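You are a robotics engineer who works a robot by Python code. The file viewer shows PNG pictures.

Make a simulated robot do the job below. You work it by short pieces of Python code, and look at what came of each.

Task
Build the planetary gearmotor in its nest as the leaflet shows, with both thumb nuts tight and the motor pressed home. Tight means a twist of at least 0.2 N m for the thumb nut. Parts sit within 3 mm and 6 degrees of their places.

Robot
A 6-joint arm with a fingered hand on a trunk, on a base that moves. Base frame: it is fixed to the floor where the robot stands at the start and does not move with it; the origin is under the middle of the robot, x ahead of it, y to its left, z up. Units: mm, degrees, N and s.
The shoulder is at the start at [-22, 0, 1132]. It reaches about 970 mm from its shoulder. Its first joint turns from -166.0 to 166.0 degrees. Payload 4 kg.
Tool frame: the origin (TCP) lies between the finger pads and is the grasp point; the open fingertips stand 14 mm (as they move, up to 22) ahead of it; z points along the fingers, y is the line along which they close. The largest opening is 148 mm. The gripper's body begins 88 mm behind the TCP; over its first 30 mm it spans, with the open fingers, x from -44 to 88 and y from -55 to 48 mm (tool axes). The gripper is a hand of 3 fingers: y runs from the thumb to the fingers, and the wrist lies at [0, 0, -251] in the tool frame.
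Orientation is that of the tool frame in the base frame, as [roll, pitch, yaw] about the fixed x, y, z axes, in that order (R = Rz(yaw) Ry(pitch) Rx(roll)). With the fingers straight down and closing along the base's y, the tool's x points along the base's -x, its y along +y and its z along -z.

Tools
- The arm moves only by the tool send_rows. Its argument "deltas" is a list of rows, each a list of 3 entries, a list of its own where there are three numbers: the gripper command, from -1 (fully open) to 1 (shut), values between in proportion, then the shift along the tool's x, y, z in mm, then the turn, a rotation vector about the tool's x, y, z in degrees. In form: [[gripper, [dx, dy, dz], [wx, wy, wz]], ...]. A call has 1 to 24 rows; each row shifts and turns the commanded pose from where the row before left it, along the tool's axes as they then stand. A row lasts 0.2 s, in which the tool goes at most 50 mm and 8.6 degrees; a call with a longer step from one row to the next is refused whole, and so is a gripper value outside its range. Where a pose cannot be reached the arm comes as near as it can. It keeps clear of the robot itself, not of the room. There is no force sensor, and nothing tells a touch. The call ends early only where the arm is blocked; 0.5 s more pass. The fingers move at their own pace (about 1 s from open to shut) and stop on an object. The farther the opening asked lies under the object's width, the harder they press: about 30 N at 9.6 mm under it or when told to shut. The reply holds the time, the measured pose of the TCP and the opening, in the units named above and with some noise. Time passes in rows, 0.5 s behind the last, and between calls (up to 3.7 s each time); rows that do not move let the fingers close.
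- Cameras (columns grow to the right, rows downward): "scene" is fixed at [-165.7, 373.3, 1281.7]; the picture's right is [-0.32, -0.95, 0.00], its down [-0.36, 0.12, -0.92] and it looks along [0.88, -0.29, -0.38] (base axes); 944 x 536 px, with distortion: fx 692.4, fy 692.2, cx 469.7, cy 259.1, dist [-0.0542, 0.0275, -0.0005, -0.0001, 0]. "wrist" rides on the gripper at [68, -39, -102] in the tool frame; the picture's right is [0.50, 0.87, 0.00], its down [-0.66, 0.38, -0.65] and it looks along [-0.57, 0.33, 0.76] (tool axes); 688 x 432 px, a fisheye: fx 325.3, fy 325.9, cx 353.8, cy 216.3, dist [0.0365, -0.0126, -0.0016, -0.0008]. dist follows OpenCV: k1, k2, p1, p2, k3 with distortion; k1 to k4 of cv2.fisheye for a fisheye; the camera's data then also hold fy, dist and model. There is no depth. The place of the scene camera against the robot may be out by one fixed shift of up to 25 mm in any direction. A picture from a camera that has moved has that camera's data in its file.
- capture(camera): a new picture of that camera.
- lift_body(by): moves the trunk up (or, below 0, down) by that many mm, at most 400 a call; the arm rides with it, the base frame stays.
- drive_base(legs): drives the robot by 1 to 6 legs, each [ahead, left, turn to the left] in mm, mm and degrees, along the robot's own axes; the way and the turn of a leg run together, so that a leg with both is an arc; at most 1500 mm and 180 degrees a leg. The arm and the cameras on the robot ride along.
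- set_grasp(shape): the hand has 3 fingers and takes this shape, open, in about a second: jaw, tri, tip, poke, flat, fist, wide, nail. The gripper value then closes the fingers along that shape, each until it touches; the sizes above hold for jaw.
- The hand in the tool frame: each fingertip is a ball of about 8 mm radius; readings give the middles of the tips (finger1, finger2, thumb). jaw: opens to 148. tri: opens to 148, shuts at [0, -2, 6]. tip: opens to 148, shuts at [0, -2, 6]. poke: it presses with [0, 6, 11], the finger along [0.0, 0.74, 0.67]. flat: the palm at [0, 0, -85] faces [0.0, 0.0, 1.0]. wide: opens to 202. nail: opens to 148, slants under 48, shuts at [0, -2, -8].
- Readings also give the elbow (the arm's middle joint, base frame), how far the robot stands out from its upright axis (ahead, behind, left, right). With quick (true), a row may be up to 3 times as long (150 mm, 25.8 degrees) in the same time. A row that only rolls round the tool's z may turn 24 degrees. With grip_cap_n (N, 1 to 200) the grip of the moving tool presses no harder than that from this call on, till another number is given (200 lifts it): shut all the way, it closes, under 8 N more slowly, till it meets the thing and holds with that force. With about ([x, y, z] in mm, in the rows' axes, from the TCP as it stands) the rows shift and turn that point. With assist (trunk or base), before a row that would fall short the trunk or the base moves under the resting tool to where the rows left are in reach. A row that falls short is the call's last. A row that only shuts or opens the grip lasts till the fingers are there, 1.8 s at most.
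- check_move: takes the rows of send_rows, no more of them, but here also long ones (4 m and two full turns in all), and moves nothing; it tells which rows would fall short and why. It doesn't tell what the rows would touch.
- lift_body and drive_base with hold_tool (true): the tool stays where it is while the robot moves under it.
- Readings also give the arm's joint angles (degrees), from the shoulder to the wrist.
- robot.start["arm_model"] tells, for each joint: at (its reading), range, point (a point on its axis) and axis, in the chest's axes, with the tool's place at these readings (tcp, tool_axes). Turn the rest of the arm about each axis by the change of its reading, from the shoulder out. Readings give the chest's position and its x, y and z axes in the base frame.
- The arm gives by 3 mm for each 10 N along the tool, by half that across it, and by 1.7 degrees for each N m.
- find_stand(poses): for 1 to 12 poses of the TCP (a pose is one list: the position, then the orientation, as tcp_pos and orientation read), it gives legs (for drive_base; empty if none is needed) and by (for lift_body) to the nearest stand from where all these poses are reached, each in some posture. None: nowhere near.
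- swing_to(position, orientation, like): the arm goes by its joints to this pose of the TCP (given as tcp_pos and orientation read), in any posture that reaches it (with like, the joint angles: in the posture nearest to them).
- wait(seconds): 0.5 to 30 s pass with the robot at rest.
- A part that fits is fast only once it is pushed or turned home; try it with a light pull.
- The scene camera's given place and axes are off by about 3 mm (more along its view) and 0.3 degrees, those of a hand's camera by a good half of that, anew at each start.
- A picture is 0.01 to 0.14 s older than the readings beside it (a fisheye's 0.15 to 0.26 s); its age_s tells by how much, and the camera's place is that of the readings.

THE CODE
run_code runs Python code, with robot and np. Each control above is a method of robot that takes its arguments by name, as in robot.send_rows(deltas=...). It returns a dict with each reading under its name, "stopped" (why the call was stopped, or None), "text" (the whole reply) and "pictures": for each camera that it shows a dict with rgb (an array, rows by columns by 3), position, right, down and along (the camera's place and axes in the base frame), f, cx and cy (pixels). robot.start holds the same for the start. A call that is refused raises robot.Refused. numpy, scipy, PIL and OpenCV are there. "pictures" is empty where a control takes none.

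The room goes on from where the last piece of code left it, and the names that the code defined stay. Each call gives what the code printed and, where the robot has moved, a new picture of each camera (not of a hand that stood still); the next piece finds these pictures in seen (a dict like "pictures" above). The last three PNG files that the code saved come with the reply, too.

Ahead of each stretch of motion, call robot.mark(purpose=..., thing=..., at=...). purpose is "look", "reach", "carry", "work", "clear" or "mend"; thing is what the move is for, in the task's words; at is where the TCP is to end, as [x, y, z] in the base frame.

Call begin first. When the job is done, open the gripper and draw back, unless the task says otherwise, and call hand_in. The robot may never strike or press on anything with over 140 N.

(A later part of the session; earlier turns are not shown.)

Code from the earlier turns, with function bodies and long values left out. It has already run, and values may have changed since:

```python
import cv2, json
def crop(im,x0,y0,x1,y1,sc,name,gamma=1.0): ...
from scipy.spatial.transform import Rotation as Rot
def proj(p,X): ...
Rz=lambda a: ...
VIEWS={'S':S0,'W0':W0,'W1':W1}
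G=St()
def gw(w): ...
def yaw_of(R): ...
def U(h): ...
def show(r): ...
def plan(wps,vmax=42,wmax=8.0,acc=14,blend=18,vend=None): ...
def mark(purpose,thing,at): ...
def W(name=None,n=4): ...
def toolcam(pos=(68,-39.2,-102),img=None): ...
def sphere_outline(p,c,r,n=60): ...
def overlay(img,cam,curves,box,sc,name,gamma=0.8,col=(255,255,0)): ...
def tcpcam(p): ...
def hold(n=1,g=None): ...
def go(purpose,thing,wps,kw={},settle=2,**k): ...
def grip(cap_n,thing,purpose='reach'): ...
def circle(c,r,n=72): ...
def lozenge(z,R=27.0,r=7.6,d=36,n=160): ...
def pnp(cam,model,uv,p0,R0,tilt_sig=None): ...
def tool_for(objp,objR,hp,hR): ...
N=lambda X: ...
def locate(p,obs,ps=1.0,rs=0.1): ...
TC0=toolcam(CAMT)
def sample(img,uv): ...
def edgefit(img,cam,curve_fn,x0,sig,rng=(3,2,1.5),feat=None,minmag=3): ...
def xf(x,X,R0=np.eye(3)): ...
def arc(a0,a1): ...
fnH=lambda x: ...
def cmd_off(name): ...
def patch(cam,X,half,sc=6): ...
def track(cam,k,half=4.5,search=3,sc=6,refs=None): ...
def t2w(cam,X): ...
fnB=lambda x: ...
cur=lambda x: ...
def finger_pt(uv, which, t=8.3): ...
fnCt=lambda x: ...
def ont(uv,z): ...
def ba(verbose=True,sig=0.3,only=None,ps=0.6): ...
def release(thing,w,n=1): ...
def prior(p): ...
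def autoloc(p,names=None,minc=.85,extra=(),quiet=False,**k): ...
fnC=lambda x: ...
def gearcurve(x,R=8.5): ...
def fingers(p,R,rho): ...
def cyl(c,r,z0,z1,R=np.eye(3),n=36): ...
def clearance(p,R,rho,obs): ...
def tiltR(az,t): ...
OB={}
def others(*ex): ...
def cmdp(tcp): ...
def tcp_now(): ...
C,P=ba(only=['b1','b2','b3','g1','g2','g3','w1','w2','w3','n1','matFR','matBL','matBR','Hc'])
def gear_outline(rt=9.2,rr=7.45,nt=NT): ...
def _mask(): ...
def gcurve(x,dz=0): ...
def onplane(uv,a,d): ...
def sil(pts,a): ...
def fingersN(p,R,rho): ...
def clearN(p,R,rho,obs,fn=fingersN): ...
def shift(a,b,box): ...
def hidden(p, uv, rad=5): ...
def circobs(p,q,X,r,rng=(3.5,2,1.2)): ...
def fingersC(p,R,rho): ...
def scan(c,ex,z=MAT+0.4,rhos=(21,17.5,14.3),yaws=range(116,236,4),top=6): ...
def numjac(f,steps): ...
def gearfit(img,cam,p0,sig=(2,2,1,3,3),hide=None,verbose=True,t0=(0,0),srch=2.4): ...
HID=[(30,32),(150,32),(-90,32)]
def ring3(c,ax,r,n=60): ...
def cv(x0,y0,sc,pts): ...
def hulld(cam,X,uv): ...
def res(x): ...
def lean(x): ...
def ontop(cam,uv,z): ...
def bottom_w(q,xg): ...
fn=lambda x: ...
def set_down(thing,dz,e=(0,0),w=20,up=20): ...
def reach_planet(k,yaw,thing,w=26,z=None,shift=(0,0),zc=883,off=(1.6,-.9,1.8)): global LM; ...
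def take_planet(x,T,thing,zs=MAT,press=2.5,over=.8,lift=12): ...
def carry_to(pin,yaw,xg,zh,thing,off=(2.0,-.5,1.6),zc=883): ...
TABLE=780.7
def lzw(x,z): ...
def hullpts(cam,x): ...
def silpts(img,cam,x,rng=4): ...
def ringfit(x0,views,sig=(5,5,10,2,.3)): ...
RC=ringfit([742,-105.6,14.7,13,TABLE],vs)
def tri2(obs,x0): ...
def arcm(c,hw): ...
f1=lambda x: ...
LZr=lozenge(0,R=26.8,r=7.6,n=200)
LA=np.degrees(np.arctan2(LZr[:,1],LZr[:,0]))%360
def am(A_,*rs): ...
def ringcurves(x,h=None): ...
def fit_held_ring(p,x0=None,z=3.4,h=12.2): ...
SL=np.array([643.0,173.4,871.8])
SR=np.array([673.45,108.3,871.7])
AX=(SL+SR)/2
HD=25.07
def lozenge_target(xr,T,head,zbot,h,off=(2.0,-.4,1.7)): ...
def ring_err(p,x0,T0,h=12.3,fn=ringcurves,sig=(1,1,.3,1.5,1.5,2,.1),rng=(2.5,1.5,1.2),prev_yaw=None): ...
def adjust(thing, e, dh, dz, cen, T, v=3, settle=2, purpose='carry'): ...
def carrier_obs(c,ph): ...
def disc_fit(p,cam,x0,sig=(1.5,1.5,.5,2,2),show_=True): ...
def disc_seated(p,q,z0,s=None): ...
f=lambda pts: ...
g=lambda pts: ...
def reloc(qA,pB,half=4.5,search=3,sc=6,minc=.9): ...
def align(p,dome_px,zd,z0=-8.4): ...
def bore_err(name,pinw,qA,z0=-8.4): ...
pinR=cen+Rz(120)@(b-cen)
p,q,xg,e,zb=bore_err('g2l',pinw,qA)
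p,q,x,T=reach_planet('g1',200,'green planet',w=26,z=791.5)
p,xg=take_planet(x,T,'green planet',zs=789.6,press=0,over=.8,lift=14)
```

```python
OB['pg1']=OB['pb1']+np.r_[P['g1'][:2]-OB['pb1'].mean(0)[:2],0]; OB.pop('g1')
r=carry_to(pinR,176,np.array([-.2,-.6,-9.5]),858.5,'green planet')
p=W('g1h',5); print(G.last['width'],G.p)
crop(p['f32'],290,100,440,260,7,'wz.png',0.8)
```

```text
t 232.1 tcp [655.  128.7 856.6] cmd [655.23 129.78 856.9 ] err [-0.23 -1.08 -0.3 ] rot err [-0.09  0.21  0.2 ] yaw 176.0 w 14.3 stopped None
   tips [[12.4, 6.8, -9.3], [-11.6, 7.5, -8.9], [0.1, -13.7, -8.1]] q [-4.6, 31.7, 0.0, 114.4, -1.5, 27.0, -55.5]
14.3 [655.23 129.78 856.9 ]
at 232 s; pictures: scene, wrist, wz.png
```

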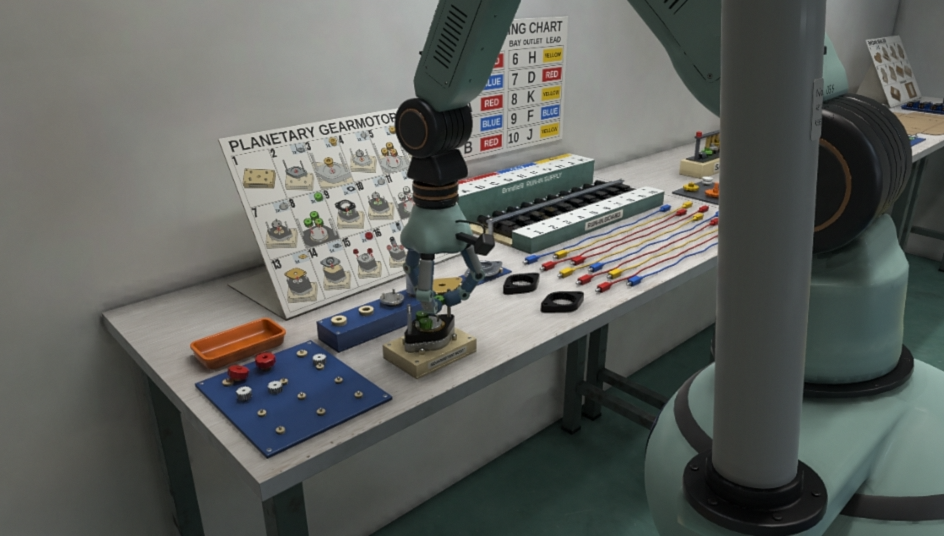

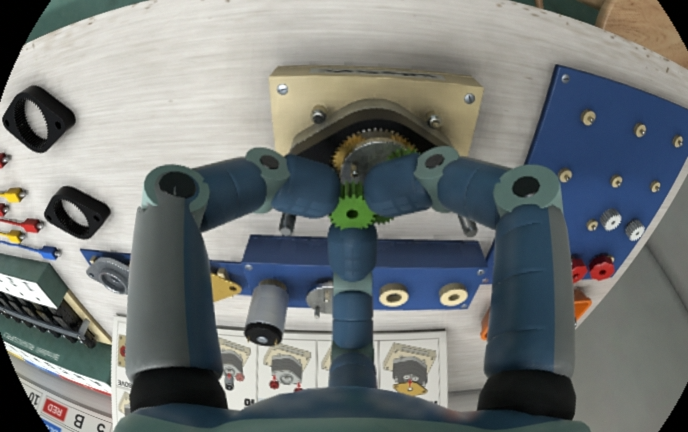

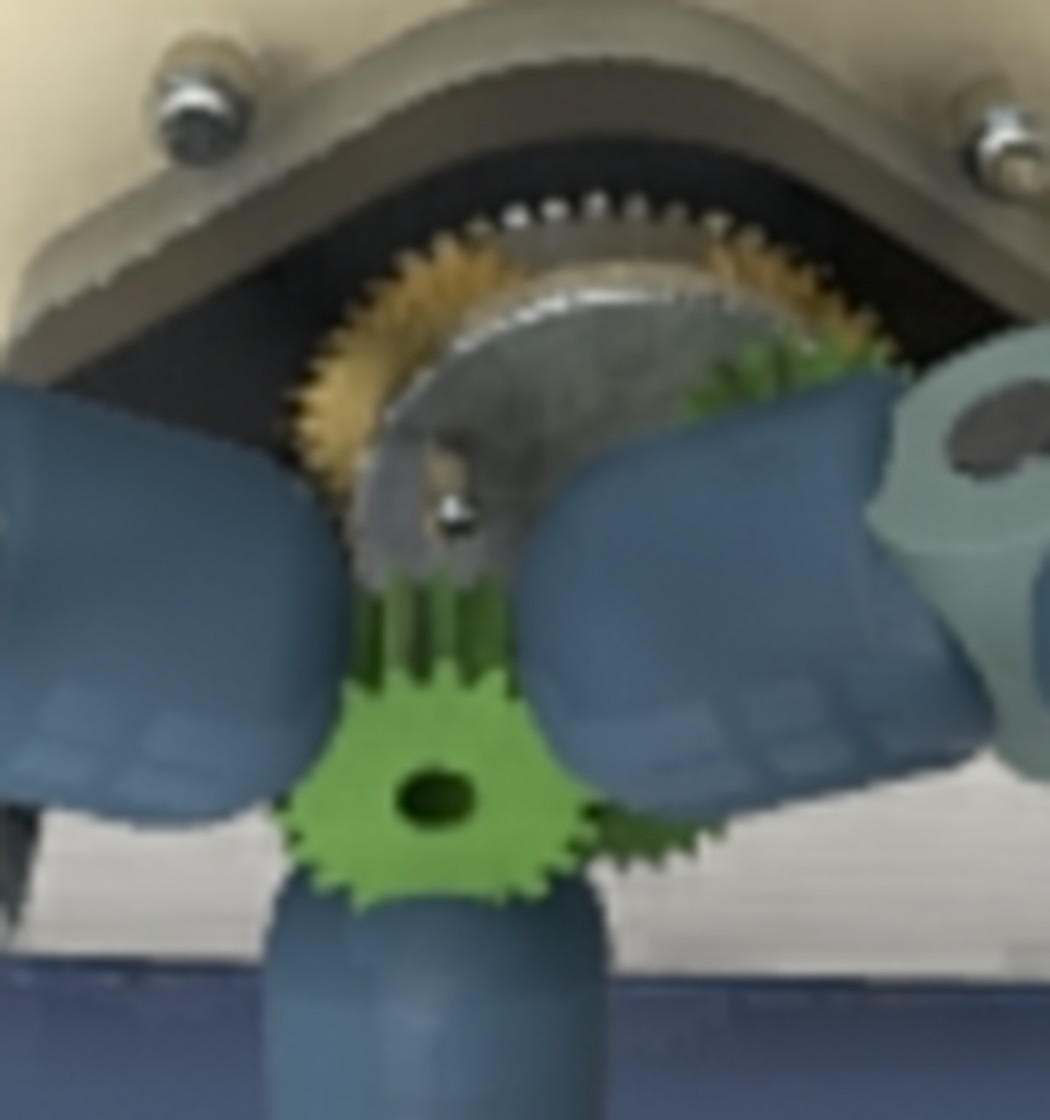

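```python
px=cv(290,100,7,[(452,515)])[0]
qA,pinw,e,zb=align(p,px,840.7,z0=-9.2)
if np.linalg.norm(e)<3:
    go('carry','green planet',[dict(p=G.p+np.r_[e,843.3-zb],v=6)],settle=2,acc=5)
    p,q,xg,e,zb=bore_err('g1l',pinw,qA,z0=-9.2)
```

```text
pin [656.88 129.24 840.7 ] r 12.56 az 263.1 off [ 2.23 -0.43  0.84] ['nsFR', 'nsFL', 'bsFL', 'bsFR', 'gL', 'matFR', 'w2', 'w1']
  gear [-0.63 -0.44 -9.2   1.47 -0.62  7.81] rms 0.165
e [-1.22  0.47] bottom 857.743281552911
t 233.2 tcp [653.5 130.2 843.1] cmd [654.   130.25 842.46] err [-0.5  -0.05  0.64] rot err [-0.09  0.21  0.2 ] yaw 176.0 w 14.3 stopped None
   tips [[12.0, 6.8, -9.1], [-11.6, 7.5, -8.9], [0.1, -13.7, -8.1]] q [-4.9, 33.5, 0.0, 114.4, -1.7, 25.2, -55.1]
  reloc [-0.69  0.87  0.79] [ 0.05  0.01 -0.03] [0.1 0.1 0.2 0.3 0.1 0.1 0.2 0.1 0.1 0.  0.  0.1 0.4]
  gear [-0.64 -0.47 -9.23  2.1  -0.75  7.95] rms 0.171
off [1.45 0.42 1.55] bottom z 844.05 pin-bore [ 0.76 -0.77]
at 233 s; pictures: scene, wrist, wz.png
```

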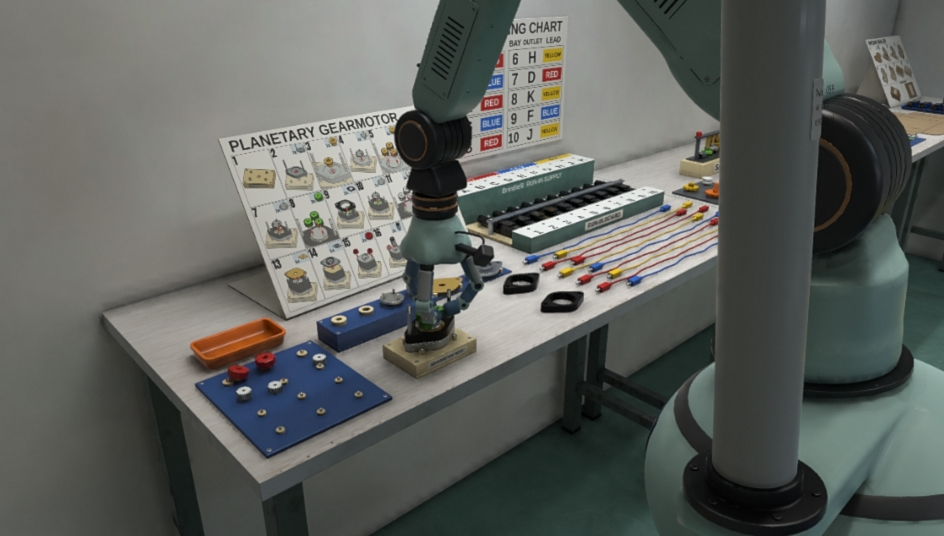

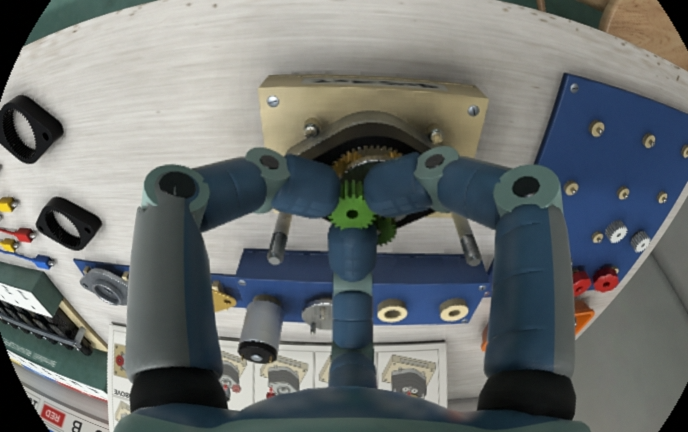

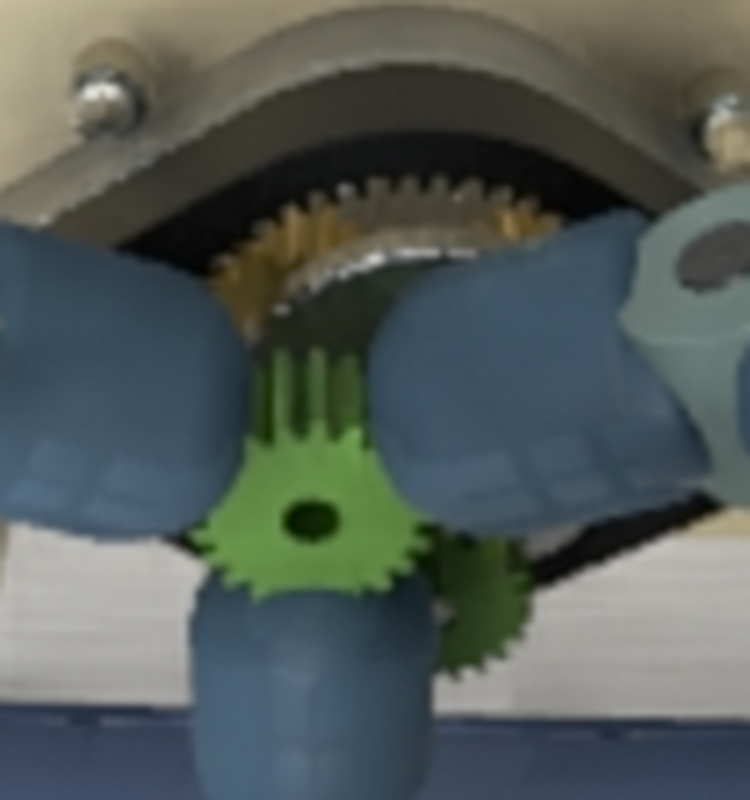

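```python
go('carry','green planet',[dict(p=G.p+np.r_[e,842.3-zb],v=2)],settle=2,acc=5)
p,q,xg,e,zb=bore_err('g1m',pinw,qA,z0=-9.2)
```

```text
t 234.3 tcp [654.7 128.4 841.7] cmd [654.77 129.48 840.71] err [-0.07 -1.08  0.99] rot err [-0.09  0.21  0.2 ] yaw 176.0 w 14.3 stopped None
   tips [[12.0, 6.8, -9.1], [-11.6, 7.5, -8.9], [0.1, -13.7, -8.1]] q [-4.7, 33.8, 0.0, 114.2, -1.6, 25.1, -55.3]
  reloc [-0.01  0.95  0.64] [ 0.07 -0.01 -0.01] [0.1 0.1 0.2 0.3 0.1 0.1 0.2 0.1 0.2 0.1 0.1 0.2 0.4]
  gear [-0.61 -0.47 -9.25  1.76 -0.71  7.88] rms 0.16
off [2.12 0.44 1.38] bottom z 842.14 pin-bore [-0.64 -0.06]
at 234 s; pictures: scene, wrist, wz.png
```

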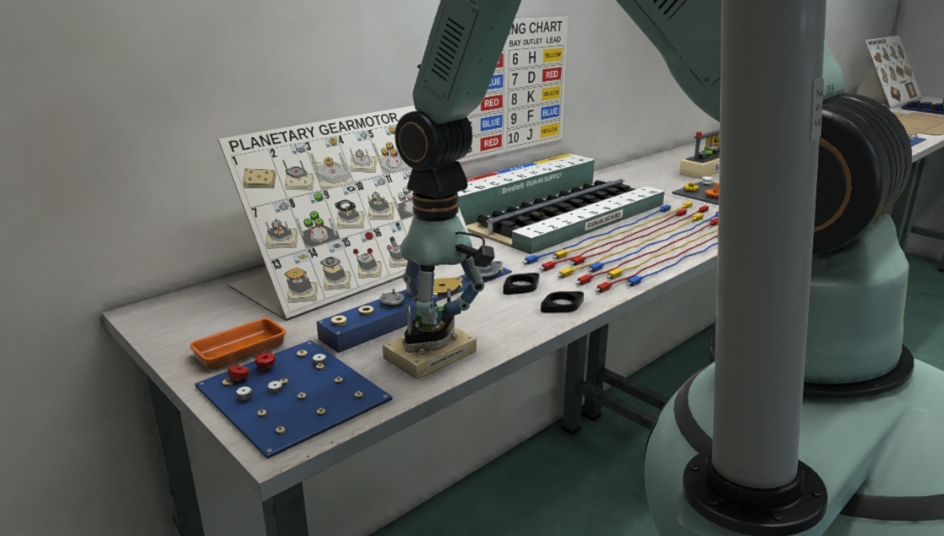

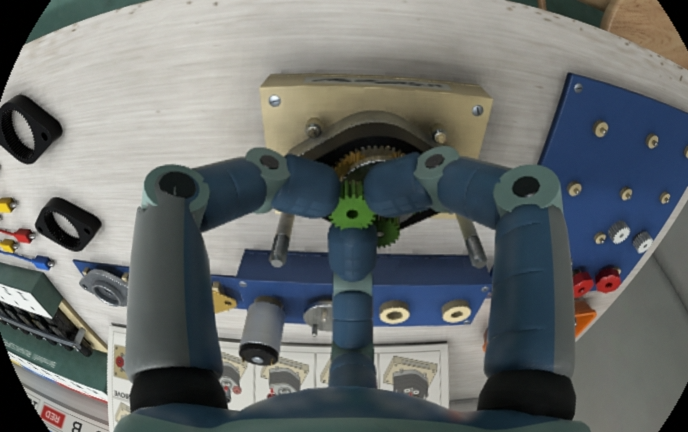

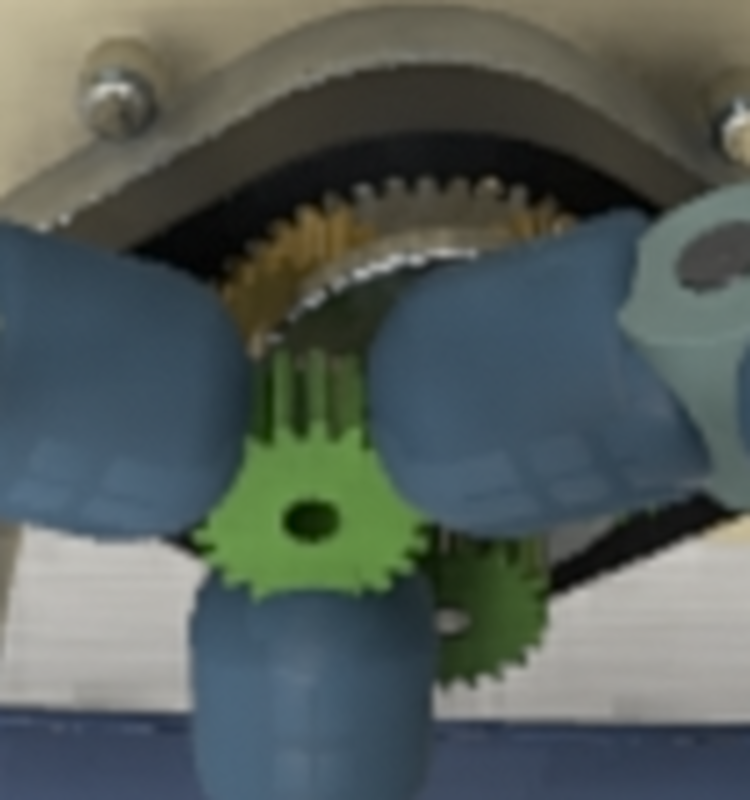

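```python
pa=set_down('green planet',3.7,e=e*.7,up=30)
p=W('g1d',4); crop(p['f32'],280,110,430,250,6,'wz.png',0.8)
```

```text
w 14.3
t 237.2 tcp [654.  129.4 867.9] cmd [654.32 129.44 867.01] err [-0.32 -0.04  0.89] rot err [-0.09  0.21  0.2 ] yaw 176.0 w 22.3 stopped None
   tips [[16.6, 10.6, -7.7], [-16.0, 8.8, -7.4], [0.7, -19.5, -7.9]] q [-4.8, 30.3, 0.0, 114.6, -1.5, 28.2, -55.4]
at 237 s; pictures: scene, wrist, wz.png
```

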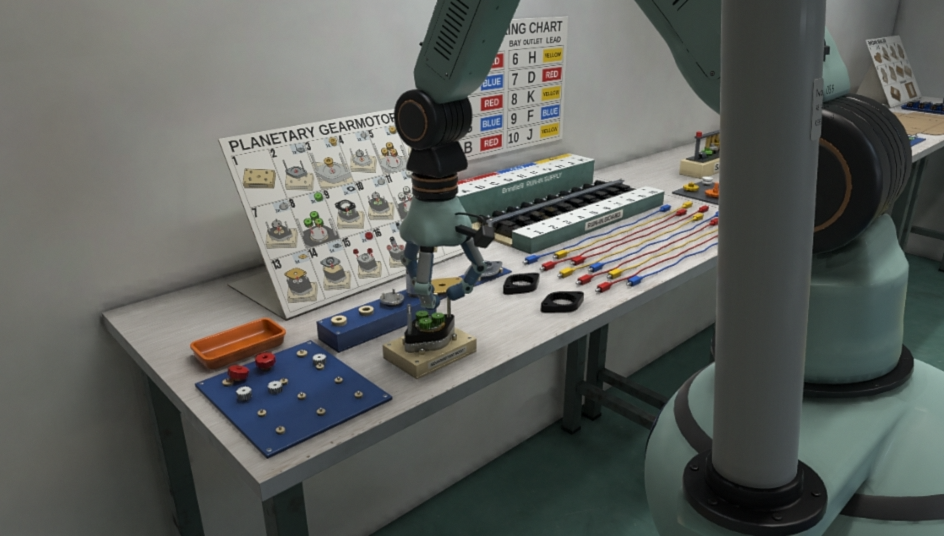

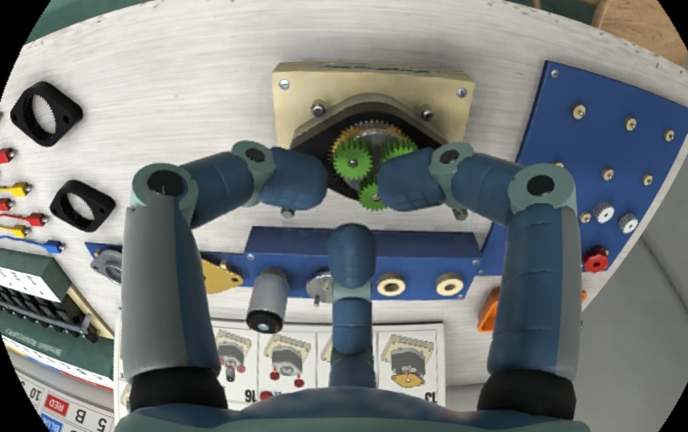

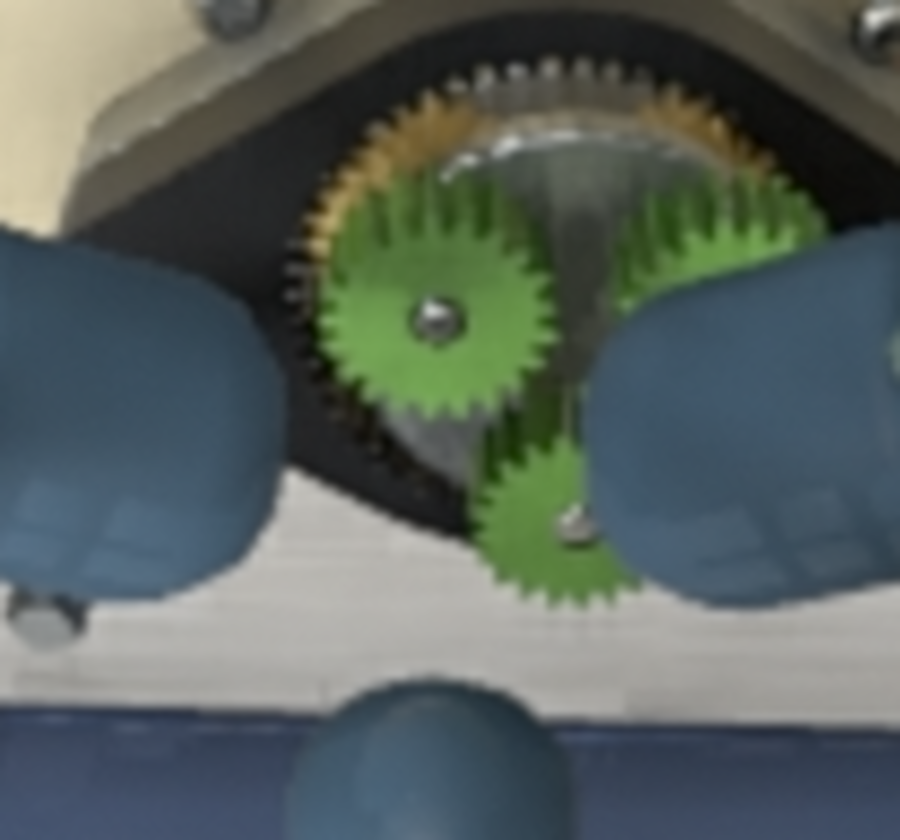

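```python
for i,(pp,RR,gg,rr) in enumerate(G.log):
    t=rr.get('time',rr.get('t'))
    if t is not None and 140<t<200: print(i,round(t,1),pp.round(1),round(yaw_of(RR),1),round((1-gg)*74,1),rr['width'])
print(G.log[-1][3].keys())
```

```text
79 140.6 [539.8 369.7 780.7] 201.0 0.0 15.7
80 141.4 [539.8 369.7 792.7] 201.0 0.0 14.3
81 146.2 [654.9 129.2 845.4] 176.0 0.0 14.3
82 147.5 [654.3 129.3 830.3] 176.0 0.0 14.1
83 148.2 [655.8 128.8 830.3] 176.0 0.0 14.1
84 149.2 [655.7 128.8 826.1] 176.0 0.0 14.1
85 151.3 [655.7 128.8 856.1] 176.0 24.0 23.6
86 153.6 [770.3  29.5 836.3] 174.5 63.0 62.3
87 157.1 [770.   28.6 795.1] 174.2 61.0 62.1
88 158.6 [770.3  28.  793.8] 174.2 0.0 53.5
89 160.4 [770.3  28.  815.8] 174.2 0.0 53.3
90 163.7 [653.3 141.3 889.1] 177.0 0.0 53.5
91 164.6 [652.6 140.  886.1] 177.6 0.0 53.8
92 166.3 [653.3 139.6 875.1] 177.2 0.0 54.2
93 169.0 [653.1 139.9 828.5] 177.2 0.0 54.6
94 171.4 [653.1 139.9 858.5] 177.2 63.0 63.7
95 173.6 [756.6 213.7 846.2] 160.0 148.0 147.2
96 178.5 [756.6 213.7 834.2] 160.0 42.0 41.1
97 179.9 [756.4 212.5 808.7] 168.0 42.0 41.1
98 180.8 [756.4 212.5 808.7] 168.0 0.0 34.0
99 185.4 [657.  142.7 834.6] 121.5 0.0 32.9
100 186.3 [656.7 143.9 831.3] 121.5 0.0 32.9
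101 187.6 [656.8 143.4 826.8] 121.5 0.0 32.9
102 190.0 [656.8 143.4 856.8] 121.5 40.0 39.8
103 193.1 [609.9 300.1 786.8] 122.0 26.0 26.0
104 193.8 [610.4 299.9 783.4] 122.0 26.0 26.1
105 194.5 [610.4 299.9 783.4] 122.0 0.0 15.0
106 195.3 [610.4 299.9 780.9] 122.0 0.0 15.4
107 196.3 [610.4 299.9 794.9] 122.0 0.0 15.4
dict_keys(['stopped', 'text', 'time', 'tcp_pos', 'orientation', 'width', 'shape', 'fingertips', 'joint angles', 'elbow', "joints allow a turn about the tool's z of", 'trunk travel left (down, up)', 'robot x, y, heading', 'stands out', 'chest position', 'chest axes'])
at 237 s; pictures: none, as the robot has not moved
```

```python
def reach_ring(Rg,zc=885):
    hd=Rg[2]; c=np.r_[Rg[:2]-2.3*U(hd)[:2]-[2.9,.5],836]; d=G.p[:2]-c[:2]; L=np.linalg.norm(d); d/=L
    go('reach','ring',[dict(p=np.r_[G.p[:2],zc],v=26,b=10),dict(p=np.r_[G.p[:2]-d*75,zc],yaw=(yaw_of(G.R)+hd+150)/2,w=50,v=40,b=25),dict(p=c,yaw=hd+150,w=100,v=42)],settle=1,kw=dict(grip_cap_n=200))
    r=robot.set_grasp(shape='jaw'); G.g=-1; G.last=r
    return W('ring_h',5)
p=reach_ring(RC)
def table_ring(p,Rg):
    cam=prior(p); T=t2w(cam,[0,0,0])
    def fn(x):
        L=[(LZr,np.ones(len(LZr))),(LZr-[0,0,x[6]],am(LA,(142,218))),(circle((0,36,0),3.1,40),np.ones(40)*2),(circle((0,-36,0),3.1,40),np.ones(40)*2)]
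        return [(xf(x,c),m) for c,m in L]
    x0=np.r_[Rg[:2]+(T-G.p-[2.9,.5,1.6])[:2],TABLE+12.2+(T-G.p)[2]-1.6,0,0,Rg[2],12.2]
    img=(255*(p['f32']/255)**.5).astype(np.float32)
    x,e,n=edgefit(img,cam,fn,x0,np.array([3,3,1.5,.5,.5,3,.2]),rng=(6,4,2.5,1.5,1.2))
    print('ring',x.round(2),'rel',(x[:3]-T).round(2),'T-cmd',(T-G.p).round(2),e,n)
    overlay(p['f32'],cam,[c[m>0] for c,m in fn(x)],(250,70,460,220),5,'wz.png',gamma=.5)
    return x,T
xt,T=table_ring(p,RC)
```

```text
t 239.5 tcp [ 739.8 -108.   837.3] cmd [ 738.28 -106.96  836.  ] err [ 1.52 -1.04  1.3 ] rot err [ 0.17 -0.15  0.49] yaw 165.8 w 98.4 stopped None
   tips [[49.5, 29.6, 5.4], [-49.6, 28.9, 5.9], [0.3, -58.8, 6.5]] q [26.5, 37.0, 0.0, 109.3, 7.4, 27.3, -84.4]
ring [ 742.34 -104.44  793.79    0.29    0.84   15.36   11.99] rel [  1.7    1.71 -44.59] T-cmd [2.36 0.82 2.39] 0.48 301
at 240 s; pictures: scene, wrist, wz.png
```

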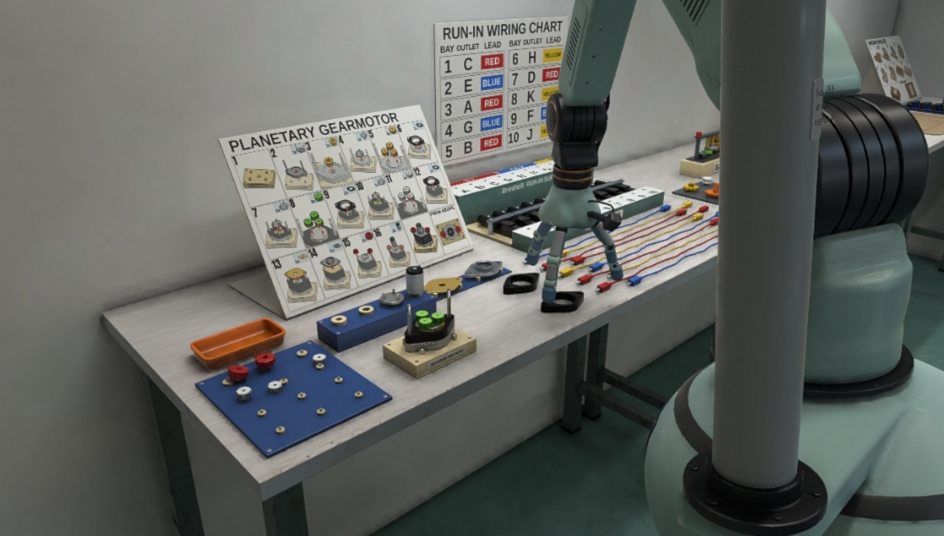

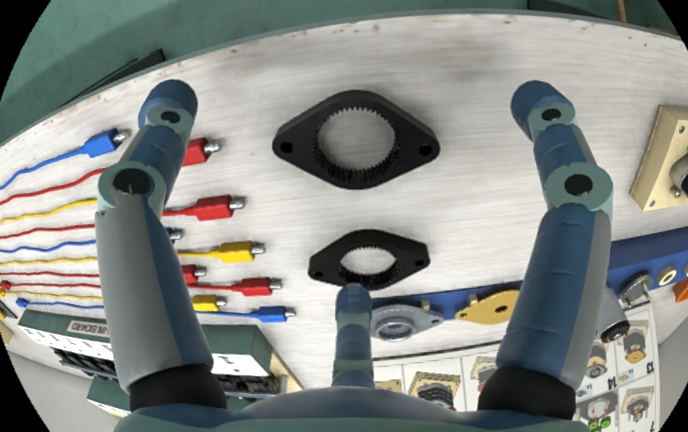

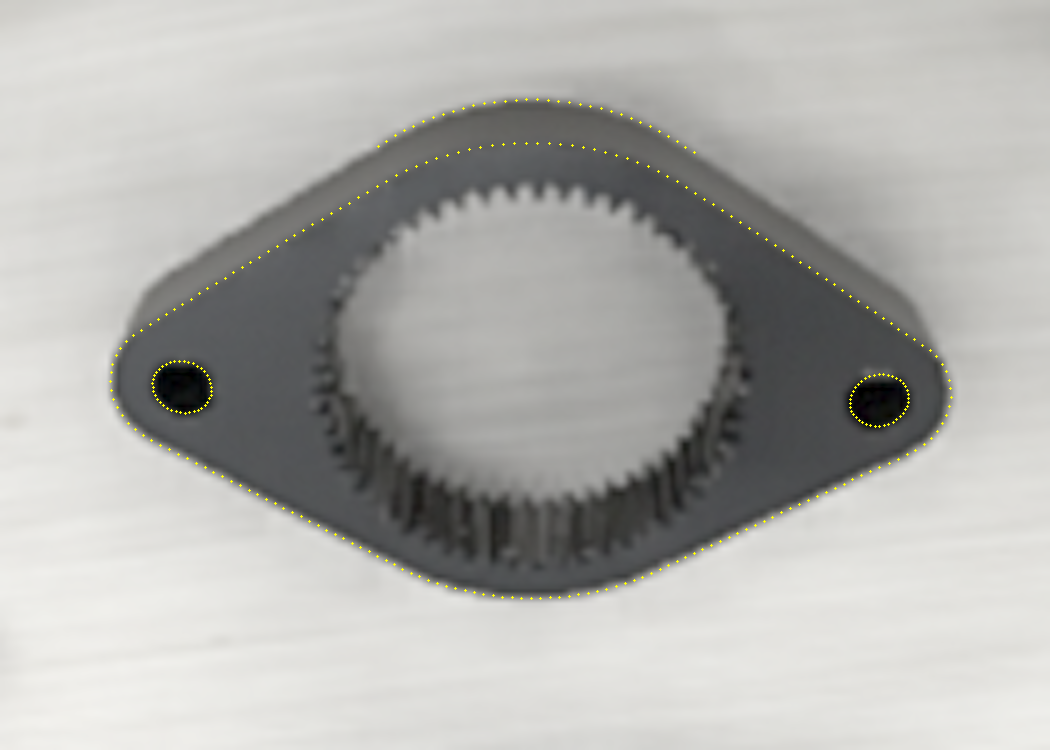

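```python
VIEWS['rC_h']=p
def take_ring(xt,T):
    hd=xt[5]; c=G.p+np.r_[xt[:2]-2.3*U(hd)[:2]-T[:2],xt[2]+3.2-T[2]]
    go('reach','ring',[dict(p=c+[0,0,24],yaw=hd+150,w=61,v=6,b=5),dict(p=c,v=9)],settle=2,acc=8)
    grip(12,'ring')
    go('carry','ring',[dict(p=G.p+[0,0,22],v=10)],settle=2,acc=6)
    p=W('ring_g',5); return (p,)+fit_held_ring(p)
p,xr,T,Rr,head=take_ring(xt,T)
```

```text
t 242.5 tcp [ 739.  -106.8  793.9] cmd [ 737.76 -105.86  794.61] err [ 1.24 -0.94 -0.71] rot err [ 0.14 -0.24  0.44] yaw 165.4 w 57.8 stopped None
   tips [[29.3, 15.6, 4.8], [-30.6, 17.6, 6.0], [0.1, -38.9, 5.6]] q [26.1, 42.4, 0.0, 108.1, 8.4, 23.0, -84.7]
t 244.4 tcp [ 738.9 -106.8  793.8] cmd [ 737.76 -105.86  794.61] err [ 1.14 -0.94 -0.81] rot err [ 0.14 -0.24  0.44] yaw 165.4 w 53.1 stopped None
   tips [[18.7, 11.0, 3.5], [-31.6, 20.1, 5.0], [0.1, -36.0, 4.9]] q [26.1, 42.4, 0.0, 108.1, 8.4, 23.0, -84.7]
t 245.7 tcp [ 739.8 -106.2  816.7] cmd [ 737.76 -105.86  816.61] err [ 2.04 -0.34  0.09] rot err [ 0.14 -0.24  0.44] yaw 165.4 w 52.5 stopped None
   tips [[19.2, 11.5, 5.6], [-31.3, 19.8, 5.0], [0.1, -36.0, 4.9]] q [26.2, 39.5, 0.0, 108.9, 7.8, 25.1, -84.1]
ring rel TCP [ 5.08  2.05 -5.32] normal [2.25 1.49] head 13.25 h 12.15 0.44 94
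at 246 s; pictures: scene, wrist, wz.png
```

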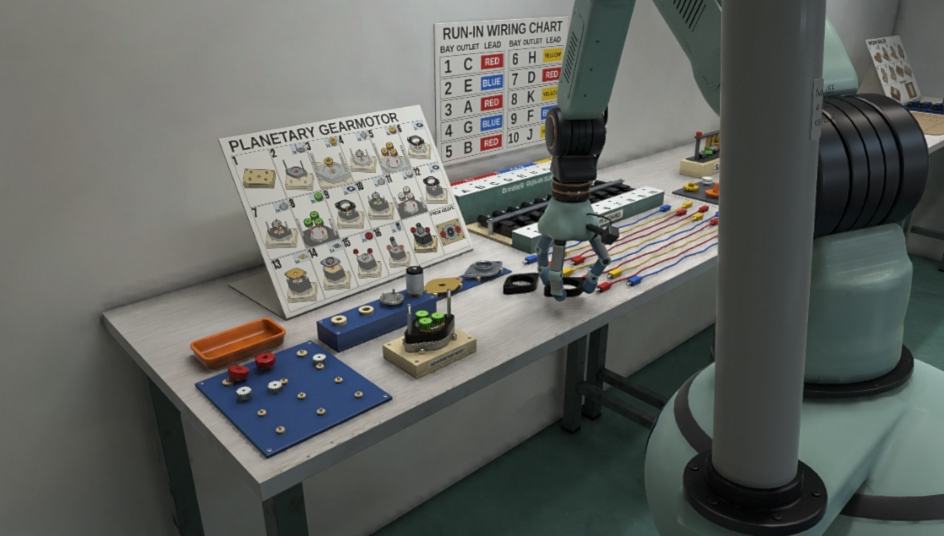

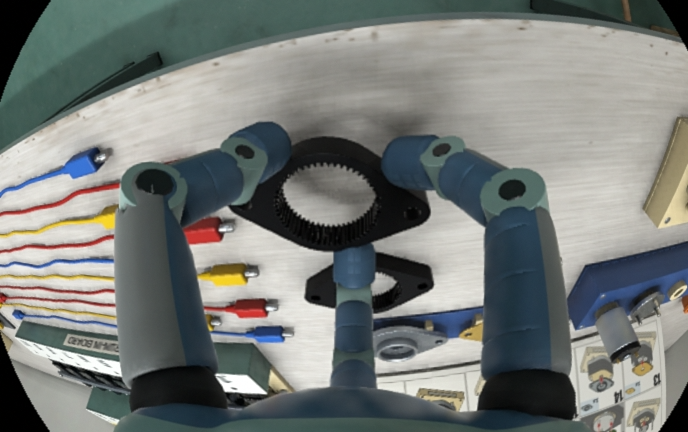

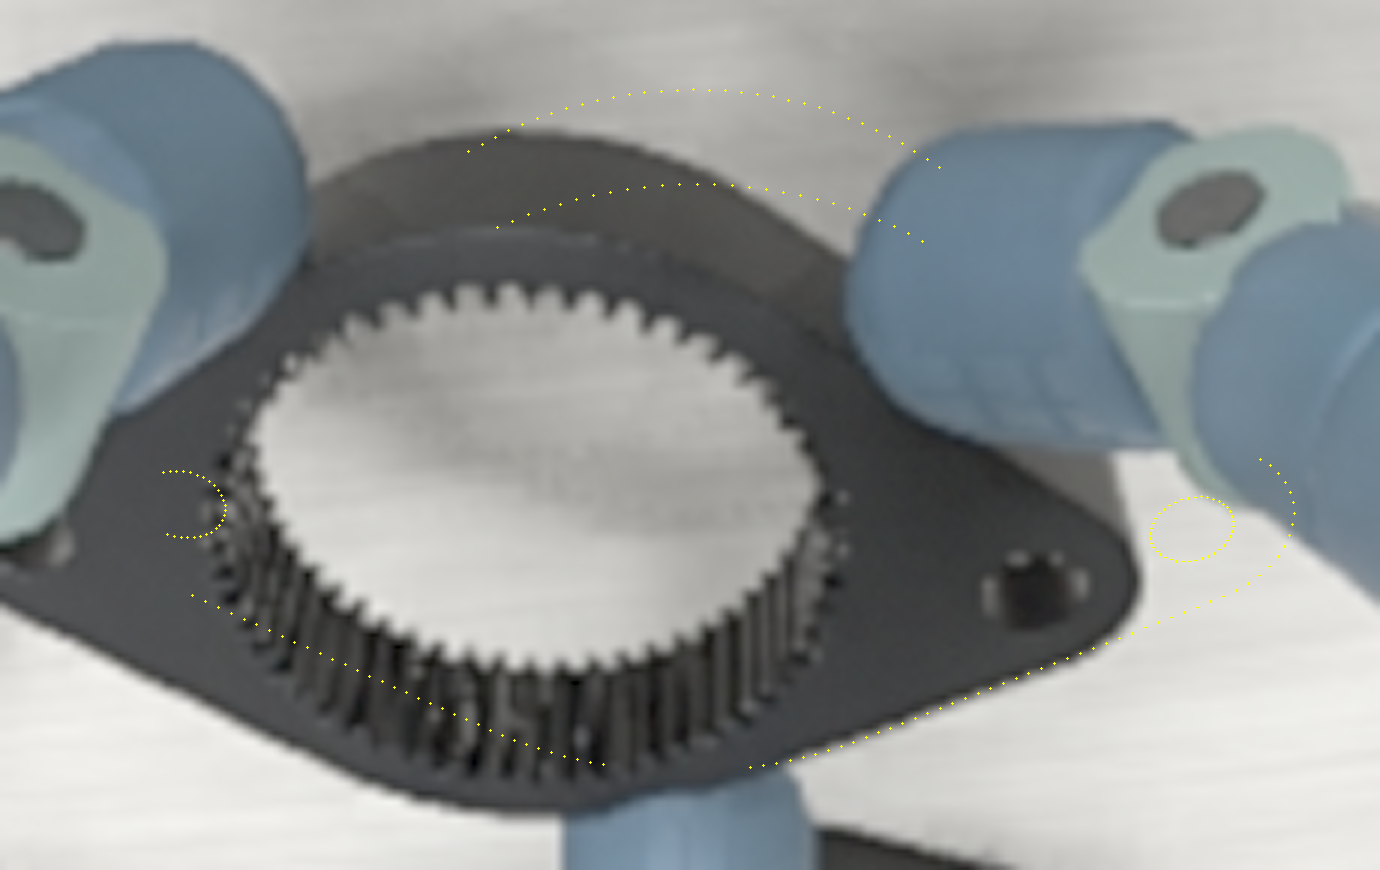

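```python
def fingermask(p,d=2):
    im=cv2.GaussianBlur(p['f32'],(0,0),.8); r_,g_,b_=im[...,0],im[...,1],im[...,2]
    m=((b_-r_>12)&(b_>35))|((g_-r_>10)&(b_-r_>5)&(g_>60))
    m=cv2.morphologyEx(m.astype(np.uint8),cv2.MORPH_OPEN,np.ones((3,3),np.uint8))
    m=cv2.morphologyEx(m,cv2.MORPH_CLOSE,np.ones((9,9),np.uint8))
    return cv2.dilate(m,np.ones((2*d+1,2*d+1),np.uint8))
def masked(fn,p,cam,x):
    M=fingermask(p); ms=[]
    for c_,m in fn(x):
        uv=np.round(proj(cam,c_)).astype(int); ms.append(m*(M[np.clip(uv[:,1],0,431),np.clip(uv[:,0],0,687)]==0))
    return lambda y:[(c_,m) for (c_,_),m in zip(fn(y),ms)]
def ringall(x):
    L=[(LZr,np.ones(len(LZr))),(LZr-[0,0,x[6]],am(LA,(125,235))),(circle((0,36,0),3.1,40),np.ones(40)*2),(circle((0,-36,0),3.1,40),np.ones(40)*2)]
    return [(xf(x,c),m) for c,m in L]
cam=prior(p); T=t2w(cam,[0,0,0])
hl=ontop(cam,cv(240,115,6,[(1035,590)])[0],T[2]-3.4); hr=ontop(cam,cv(240,115,6,[(22,542)])[0],T[2]-3.4)
print(hl-T,hr-T,np.linalg.norm(hl-hr),np.degrees(np.arctan2(*(hl-hr)[1::-1]))-90)
x0=np.r_[(hl+hr)/2,0,0,np.degrees(np.arctan2(*(hl-hr)[1::-1]))-90,12.2]
img=(255*(p['f32']/255)**.5).astype(np.float32)
x=x0
for it in range(2):
    fn=masked(ringall,p,cam,x)
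    x,e,n=edgefit(img,cam,fn,x,np.array([2,2,1.5,3,3,3,.3]),rng=(3,2,1.5,1.2))
R=Rot.from_rotvec(np.radians(x[3:6])).as_matrix(); head=np.degrees(np.arctan2(R[1,0],R[0,0]))
print('rel',(x[:3]-T).round(2),Rz(-head)@(x[:3]-T),'tilt',np.degrees(R[:2,2]).round(2),head,x[6],e,n)
overlay(p['f32'],cam,[c[m>0] for c,m in fn(x)],(215,115,445,260),6,'wz.png',gamma=.5)
xr=x
```

```text
[ 3.42 27.03 -3.4 ] [ 18.79 -43.99  -3.4 ] 72.66239925435909 12.20558887355891
rel [ 8.74 -8.96 -1.07] [  6.86 -10.47  -1.07] tilt [2.29 0.37] 11.052834526605858 11.503580129361408 0.53 192
at 246 s; pictures: wz.png
```

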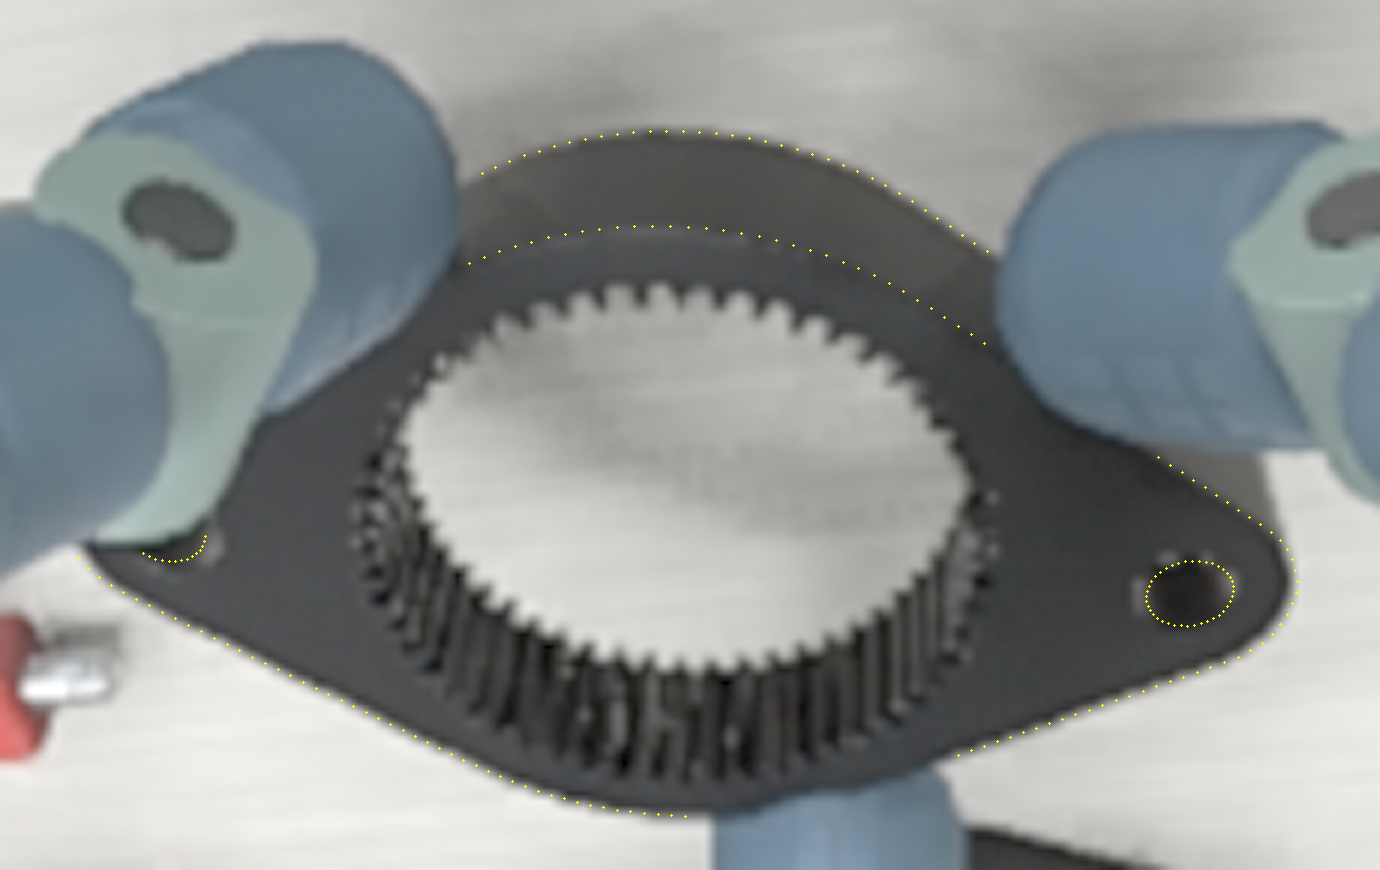

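```python
def fit_any(p,cam,x0,fnall=ringall,sig=(2,2,2,3,3,3,.3),gam=.5,rng=(3,2,1.5,1.2),box=None):
    img=(255*(p['f32']/255)**gam).astype(np.float32); x=np.array(x0,float)
    for it in range(2):
        fn=masked(fnall,p,cam,x); x,e,n=edgefit(img,cam,fn,x,np.array(sig),rng=rng)
    R=Rot.from_rotvec(np.radians(x[3:6])).as_matrix(); head=np.degrees(np.arctan2(R[1,0],R[0,0])); T=t2w(cam,[0,0,0])
    print('  rel',(Rz(-head)@(x[:3]-T)).round(2),'tilt',np.degrees(Rz(-head)@R[:,2])[:2].round(2),'head',round(head,2),'h',x[6].round(2),e,n)
    if box: overlay(p['f32'],cam,[c[m>0] for c,m in fn(x)],box,5,'wz.png',gamma=.5)
    return x,T,R,head
def tipgap(x,T,Rt,tips):
    t=T+np.array(tips)@Rt.T; o=xf(x,lozenge(-3,R=26.8,n=2000))
    return np.array([np.linalg.norm(o[:,:2]-q[:2],axis=1).min() for q in t]).round(2)
def tips_of(r):
    ft=r['fingertips']; return np.array([ft[k] for k in ('finger1','finger2','thumb')]) if isinstance(ft,dict) else np.array(ft)
print(G.log[90][3]['fingertips'])
for nm in ['rA3','rA4','rA5','rA6','rA7','rA8']:
    v=VIEWS[nm]; print(nm,v['cmd'][0].round(1))
    yw=yaw_of(v['cmd'][1]); cam=autoloc(v,quiet=True) if v['cmd'][0][0]<700 else prior(v); T=t2w(cam,[0,0,0])
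    try:
        for gam in (.5,1):
            x,T,R,head=fit_any(v,cam,np.r_[T+U(yw-150)*3.5-[0,0,3.4],0,0,yw-151,12.2],gam=gam)
        print('   stud-centre',(Rz(-head)@(np.r_[AX[:2],0]-xf(x,[[0,0,-6]])[0]))[:2].round(2))
    except Exception as ex: print(ex)
print('now')
for gam in (.5,1): x,T,R,head=fit_any(p,prior(p),xr,gam=gam)
```

```text
[[28.3, 15.5, 4.9], [-31.3, 16.8, 6.8], [0.4, -33.9, 6.2]]
rA3 [770.3  28.  815.8]
  rel [ 2.52 -1.23 -2.35] tilt [ 0.9  -0.41] head 22.14 h 12.15 0.52 246
  rel [ 2.44 -1.12 -2.14] tilt [ 0.6  -0.38] head 22.13 h 12.34 0.45 233
   stud-centre [-65.81 148.39]
rA4 [653.3 141.3 889.1]
  rel [ 3.62 -1.04 -2.83] tilt [-0.65 -0.56] head 24.45 h 13.1 0.49 158
  rel [ 3.83 -1.01 -2.95] tilt [-2.   -0.77] head 24.57 h 13.78 0.52 147
   stud-centre [-1.71 -0.92]
rA5 [652.6 140.  886.1]
  rel [ 3.25 -0.68 -2.56] tilt [-0.41 -0.21] head 26.0 h 12.91 0.62 169
  rel [ 3.36 -0.65 -2.63] tilt [-1.07 -0.64] head 26.37 h 13.28 0.66 156
   stud-centre [ 0.15 -0.77]
rA6 [653.3 139.6 875.1]
  rel [ 3.19 -0.35 -2.49] tilt [0.26 0.64] head 25.88 h 12.7 0.48 165
  rel [ 3.29 -0.35 -2.4 ] tilt [-0.57  0.39] head 26.19 h 13.17 0.48 165
   stud-centre [-0.2   0.35]
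rA7 [653.1 139.9 828.5]
  rel [ 4.55 -0.34 -2.88] tilt [0.64 1.35] head 24.73 h 13.49 0.56 191
  rel [ 4.06 -0.23 -2.09] tilt [0.92 1.28] head 24.97 h 13.53 0.64 205
   stud-centre [-0.38 -0.05]
rA8 [653.1 139.9 858.5]
  rel [ 2.35  1.37 -1.09] tilt [0.19 5.41] head 18.9 h 11.27 0.52 100
  rel [ 2.12  0.66 -0.78] tilt [-0.44  3.73] head 20.17 h 10.93 0.49 108
   stud-centre [ 1.26 -0.82]
now
  rel [  6.81 -10.46  -1.02] tilt [ 2.34 -0.13] head 11.13 h 11.47 0.54 193
  rel [  6.79 -10.54  -0.98] tilt [ 1.91 -0.4 ] head 11.53 h 11.77 0.44 195
at 246 s; pictures: none, as the robot has not moved
```

```python
xr=x.copy(); Rr=R
def pose_for(xr,T,Rr,ztop,off=(2.0,-.4,1.7),level=1.0,hd=None,cen=None):
    """hand command that brings the held part's frame (xr) to the stack axis, level, at heading HD"""
    hd=HD if hd is None else hd; cen=AX if cen is None else cen
    head=np.degrees(np.arctan2(Rr[1,0],Rr[0,0])); n=Rr[:,2]
    ax=np.cross(n,[0,0,1.]); Lv=Rot.from_rotvec(ax*level).as_matrix()
    D=Rz(hd-head)@Lv
    return np.r_[cen[:2],ztop]-D@(xr[:3]-T)-np.array(off), D@G.R
c,Rn=pose_for(xr,T,Rr,876+12.3,level=.8)
print(c,yaw_of(Rn),np.degrees(Rn[:2,2]))
st={k:OB[k] for k in ('studL','studR')}
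for z in (880,870,860,850,841):
    print(z,clearance(np.r_[c[:2]+[2,-.4],z+1],Rn,[22.4,37,36],st),clearance(np.r_[c[:2]+[2,-.4],z+1],Rn,[39,39,39],st))
d=c[:2]-G.p[:2]; L=np.linalg.norm(d); d/=L
Rm=G.R@Rot.from_rotvec(Rot.from_matrix(G.R.T@Rn).as_rotvec()*.6).as_matrix()
go('carry','ring',[dict(p=np.r_[G.p[:2]+d*(L-125),895],R=Rm,v=28,b=30),dict(p=c+[0,0,7],R=Rn,v=28,b=8),dict(p=c+[0,0,2],v=8)],settle=3,acc=6)
p=W('r2a',5)
def part_err(p,x0,T0,R0,fnall=ringall,h=12.3,sig=(1,1,.5,1.5,1.5,2,.15),box=(215,105,455,260),gam=.5,q=None):
    q=autoloc(p) if q is None else q; T=t2w(q,[0,0,0]); D=p['cmd'][1]@R0.T
    x=x0.copy(); x[:3]=T+D@(x0[:3]-T0); x[3:6]=np.degrees(Rot.from_matrix(D@Rot.from_rotvec(np.radians(x0[3:6])).as_matrix()).as_rotvec())
    x,T,R,head=fit_any(p,q,x,fnall,sig=sig,rng=(2.5,1.5,1.2),box=box,gam=gam)
    hl,hr=xf(x,[[0,36,-h],[0,-36,-h]])
    print('off',(T-G.p).round(2),'stud-hole L',(SL-hl).round(2),'R',(SR-hr).round(2))
    return x,T,((SL-hl)+(SR-hr))[:2]/2,HD-head,(hl[2]+hr[2])/2
R0=VIEWS['ring_g']['cmd'][1]; xr0,Tr0=xr.copy(),T.copy(); xr0[6]=12.3
x,T,e,dh,zb=part_err(p,xr0,Tr0,R0); print(e,dh,zb)
```

```text
[645.59 147.92 887.34] 178.89508456014178 [1.52 0.36]
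880 (np.float64(8.2), 'studL') (np.float64(13.8), 'studR')
870 (np.float64(8.0), 'studL') (np.float64(13.7), 'studR')
860 (np.float64(8.0), 'studL') (np.float64(13.7), 'studR')
850 (np.float64(8.0), 'studL') (np.float64(13.7), 'studR')
841 (np.float64(8.0), 'studL') (np.float64(13.6), 'studR')
t 249.4 tcp [645.8 146.5 892. ] cmd [645.59 147.92 889.34] err [ 0.21 -1.42  2.66] rot err [0.21 0.01 0.11] yaw 178.9 w 52.1 stopped None
   tips [[19.2, 11.5, 5.6], [-32.0, 18.7, 6.0], [0.1, -36.0, 4.9]] q [-7.5, 26.8, 0.0, 116.0, -2.5, 28.4, -54.6]
  loc shift [-0.22 -0.2  -0.41] [-0.06  0.   -0.04] {'nsFR': 0.24, 'nsFL': 0.19, 'bsFL': 0.37, 'bsFR': 0.14, 'gL': 0.23, 'matFR': 0.12, 'matFL': 0.83, 'w2': 0.15, 'w1': 0.19}
  rel [  8.11 -10.96  -1.85] tilt [ 0.24 -1.08] head 25.63 h 12.66 0.54 121
off [1.71 0.29 1.72] stud-hole L [-0.63 -1.07 -5.79] R [-1.32 -1.26 -4.54]
[-0.97 -1.17] -0.5642866018561925 876.9138753051977
at 249 s; pictures: scene, wrist, wz.png
```

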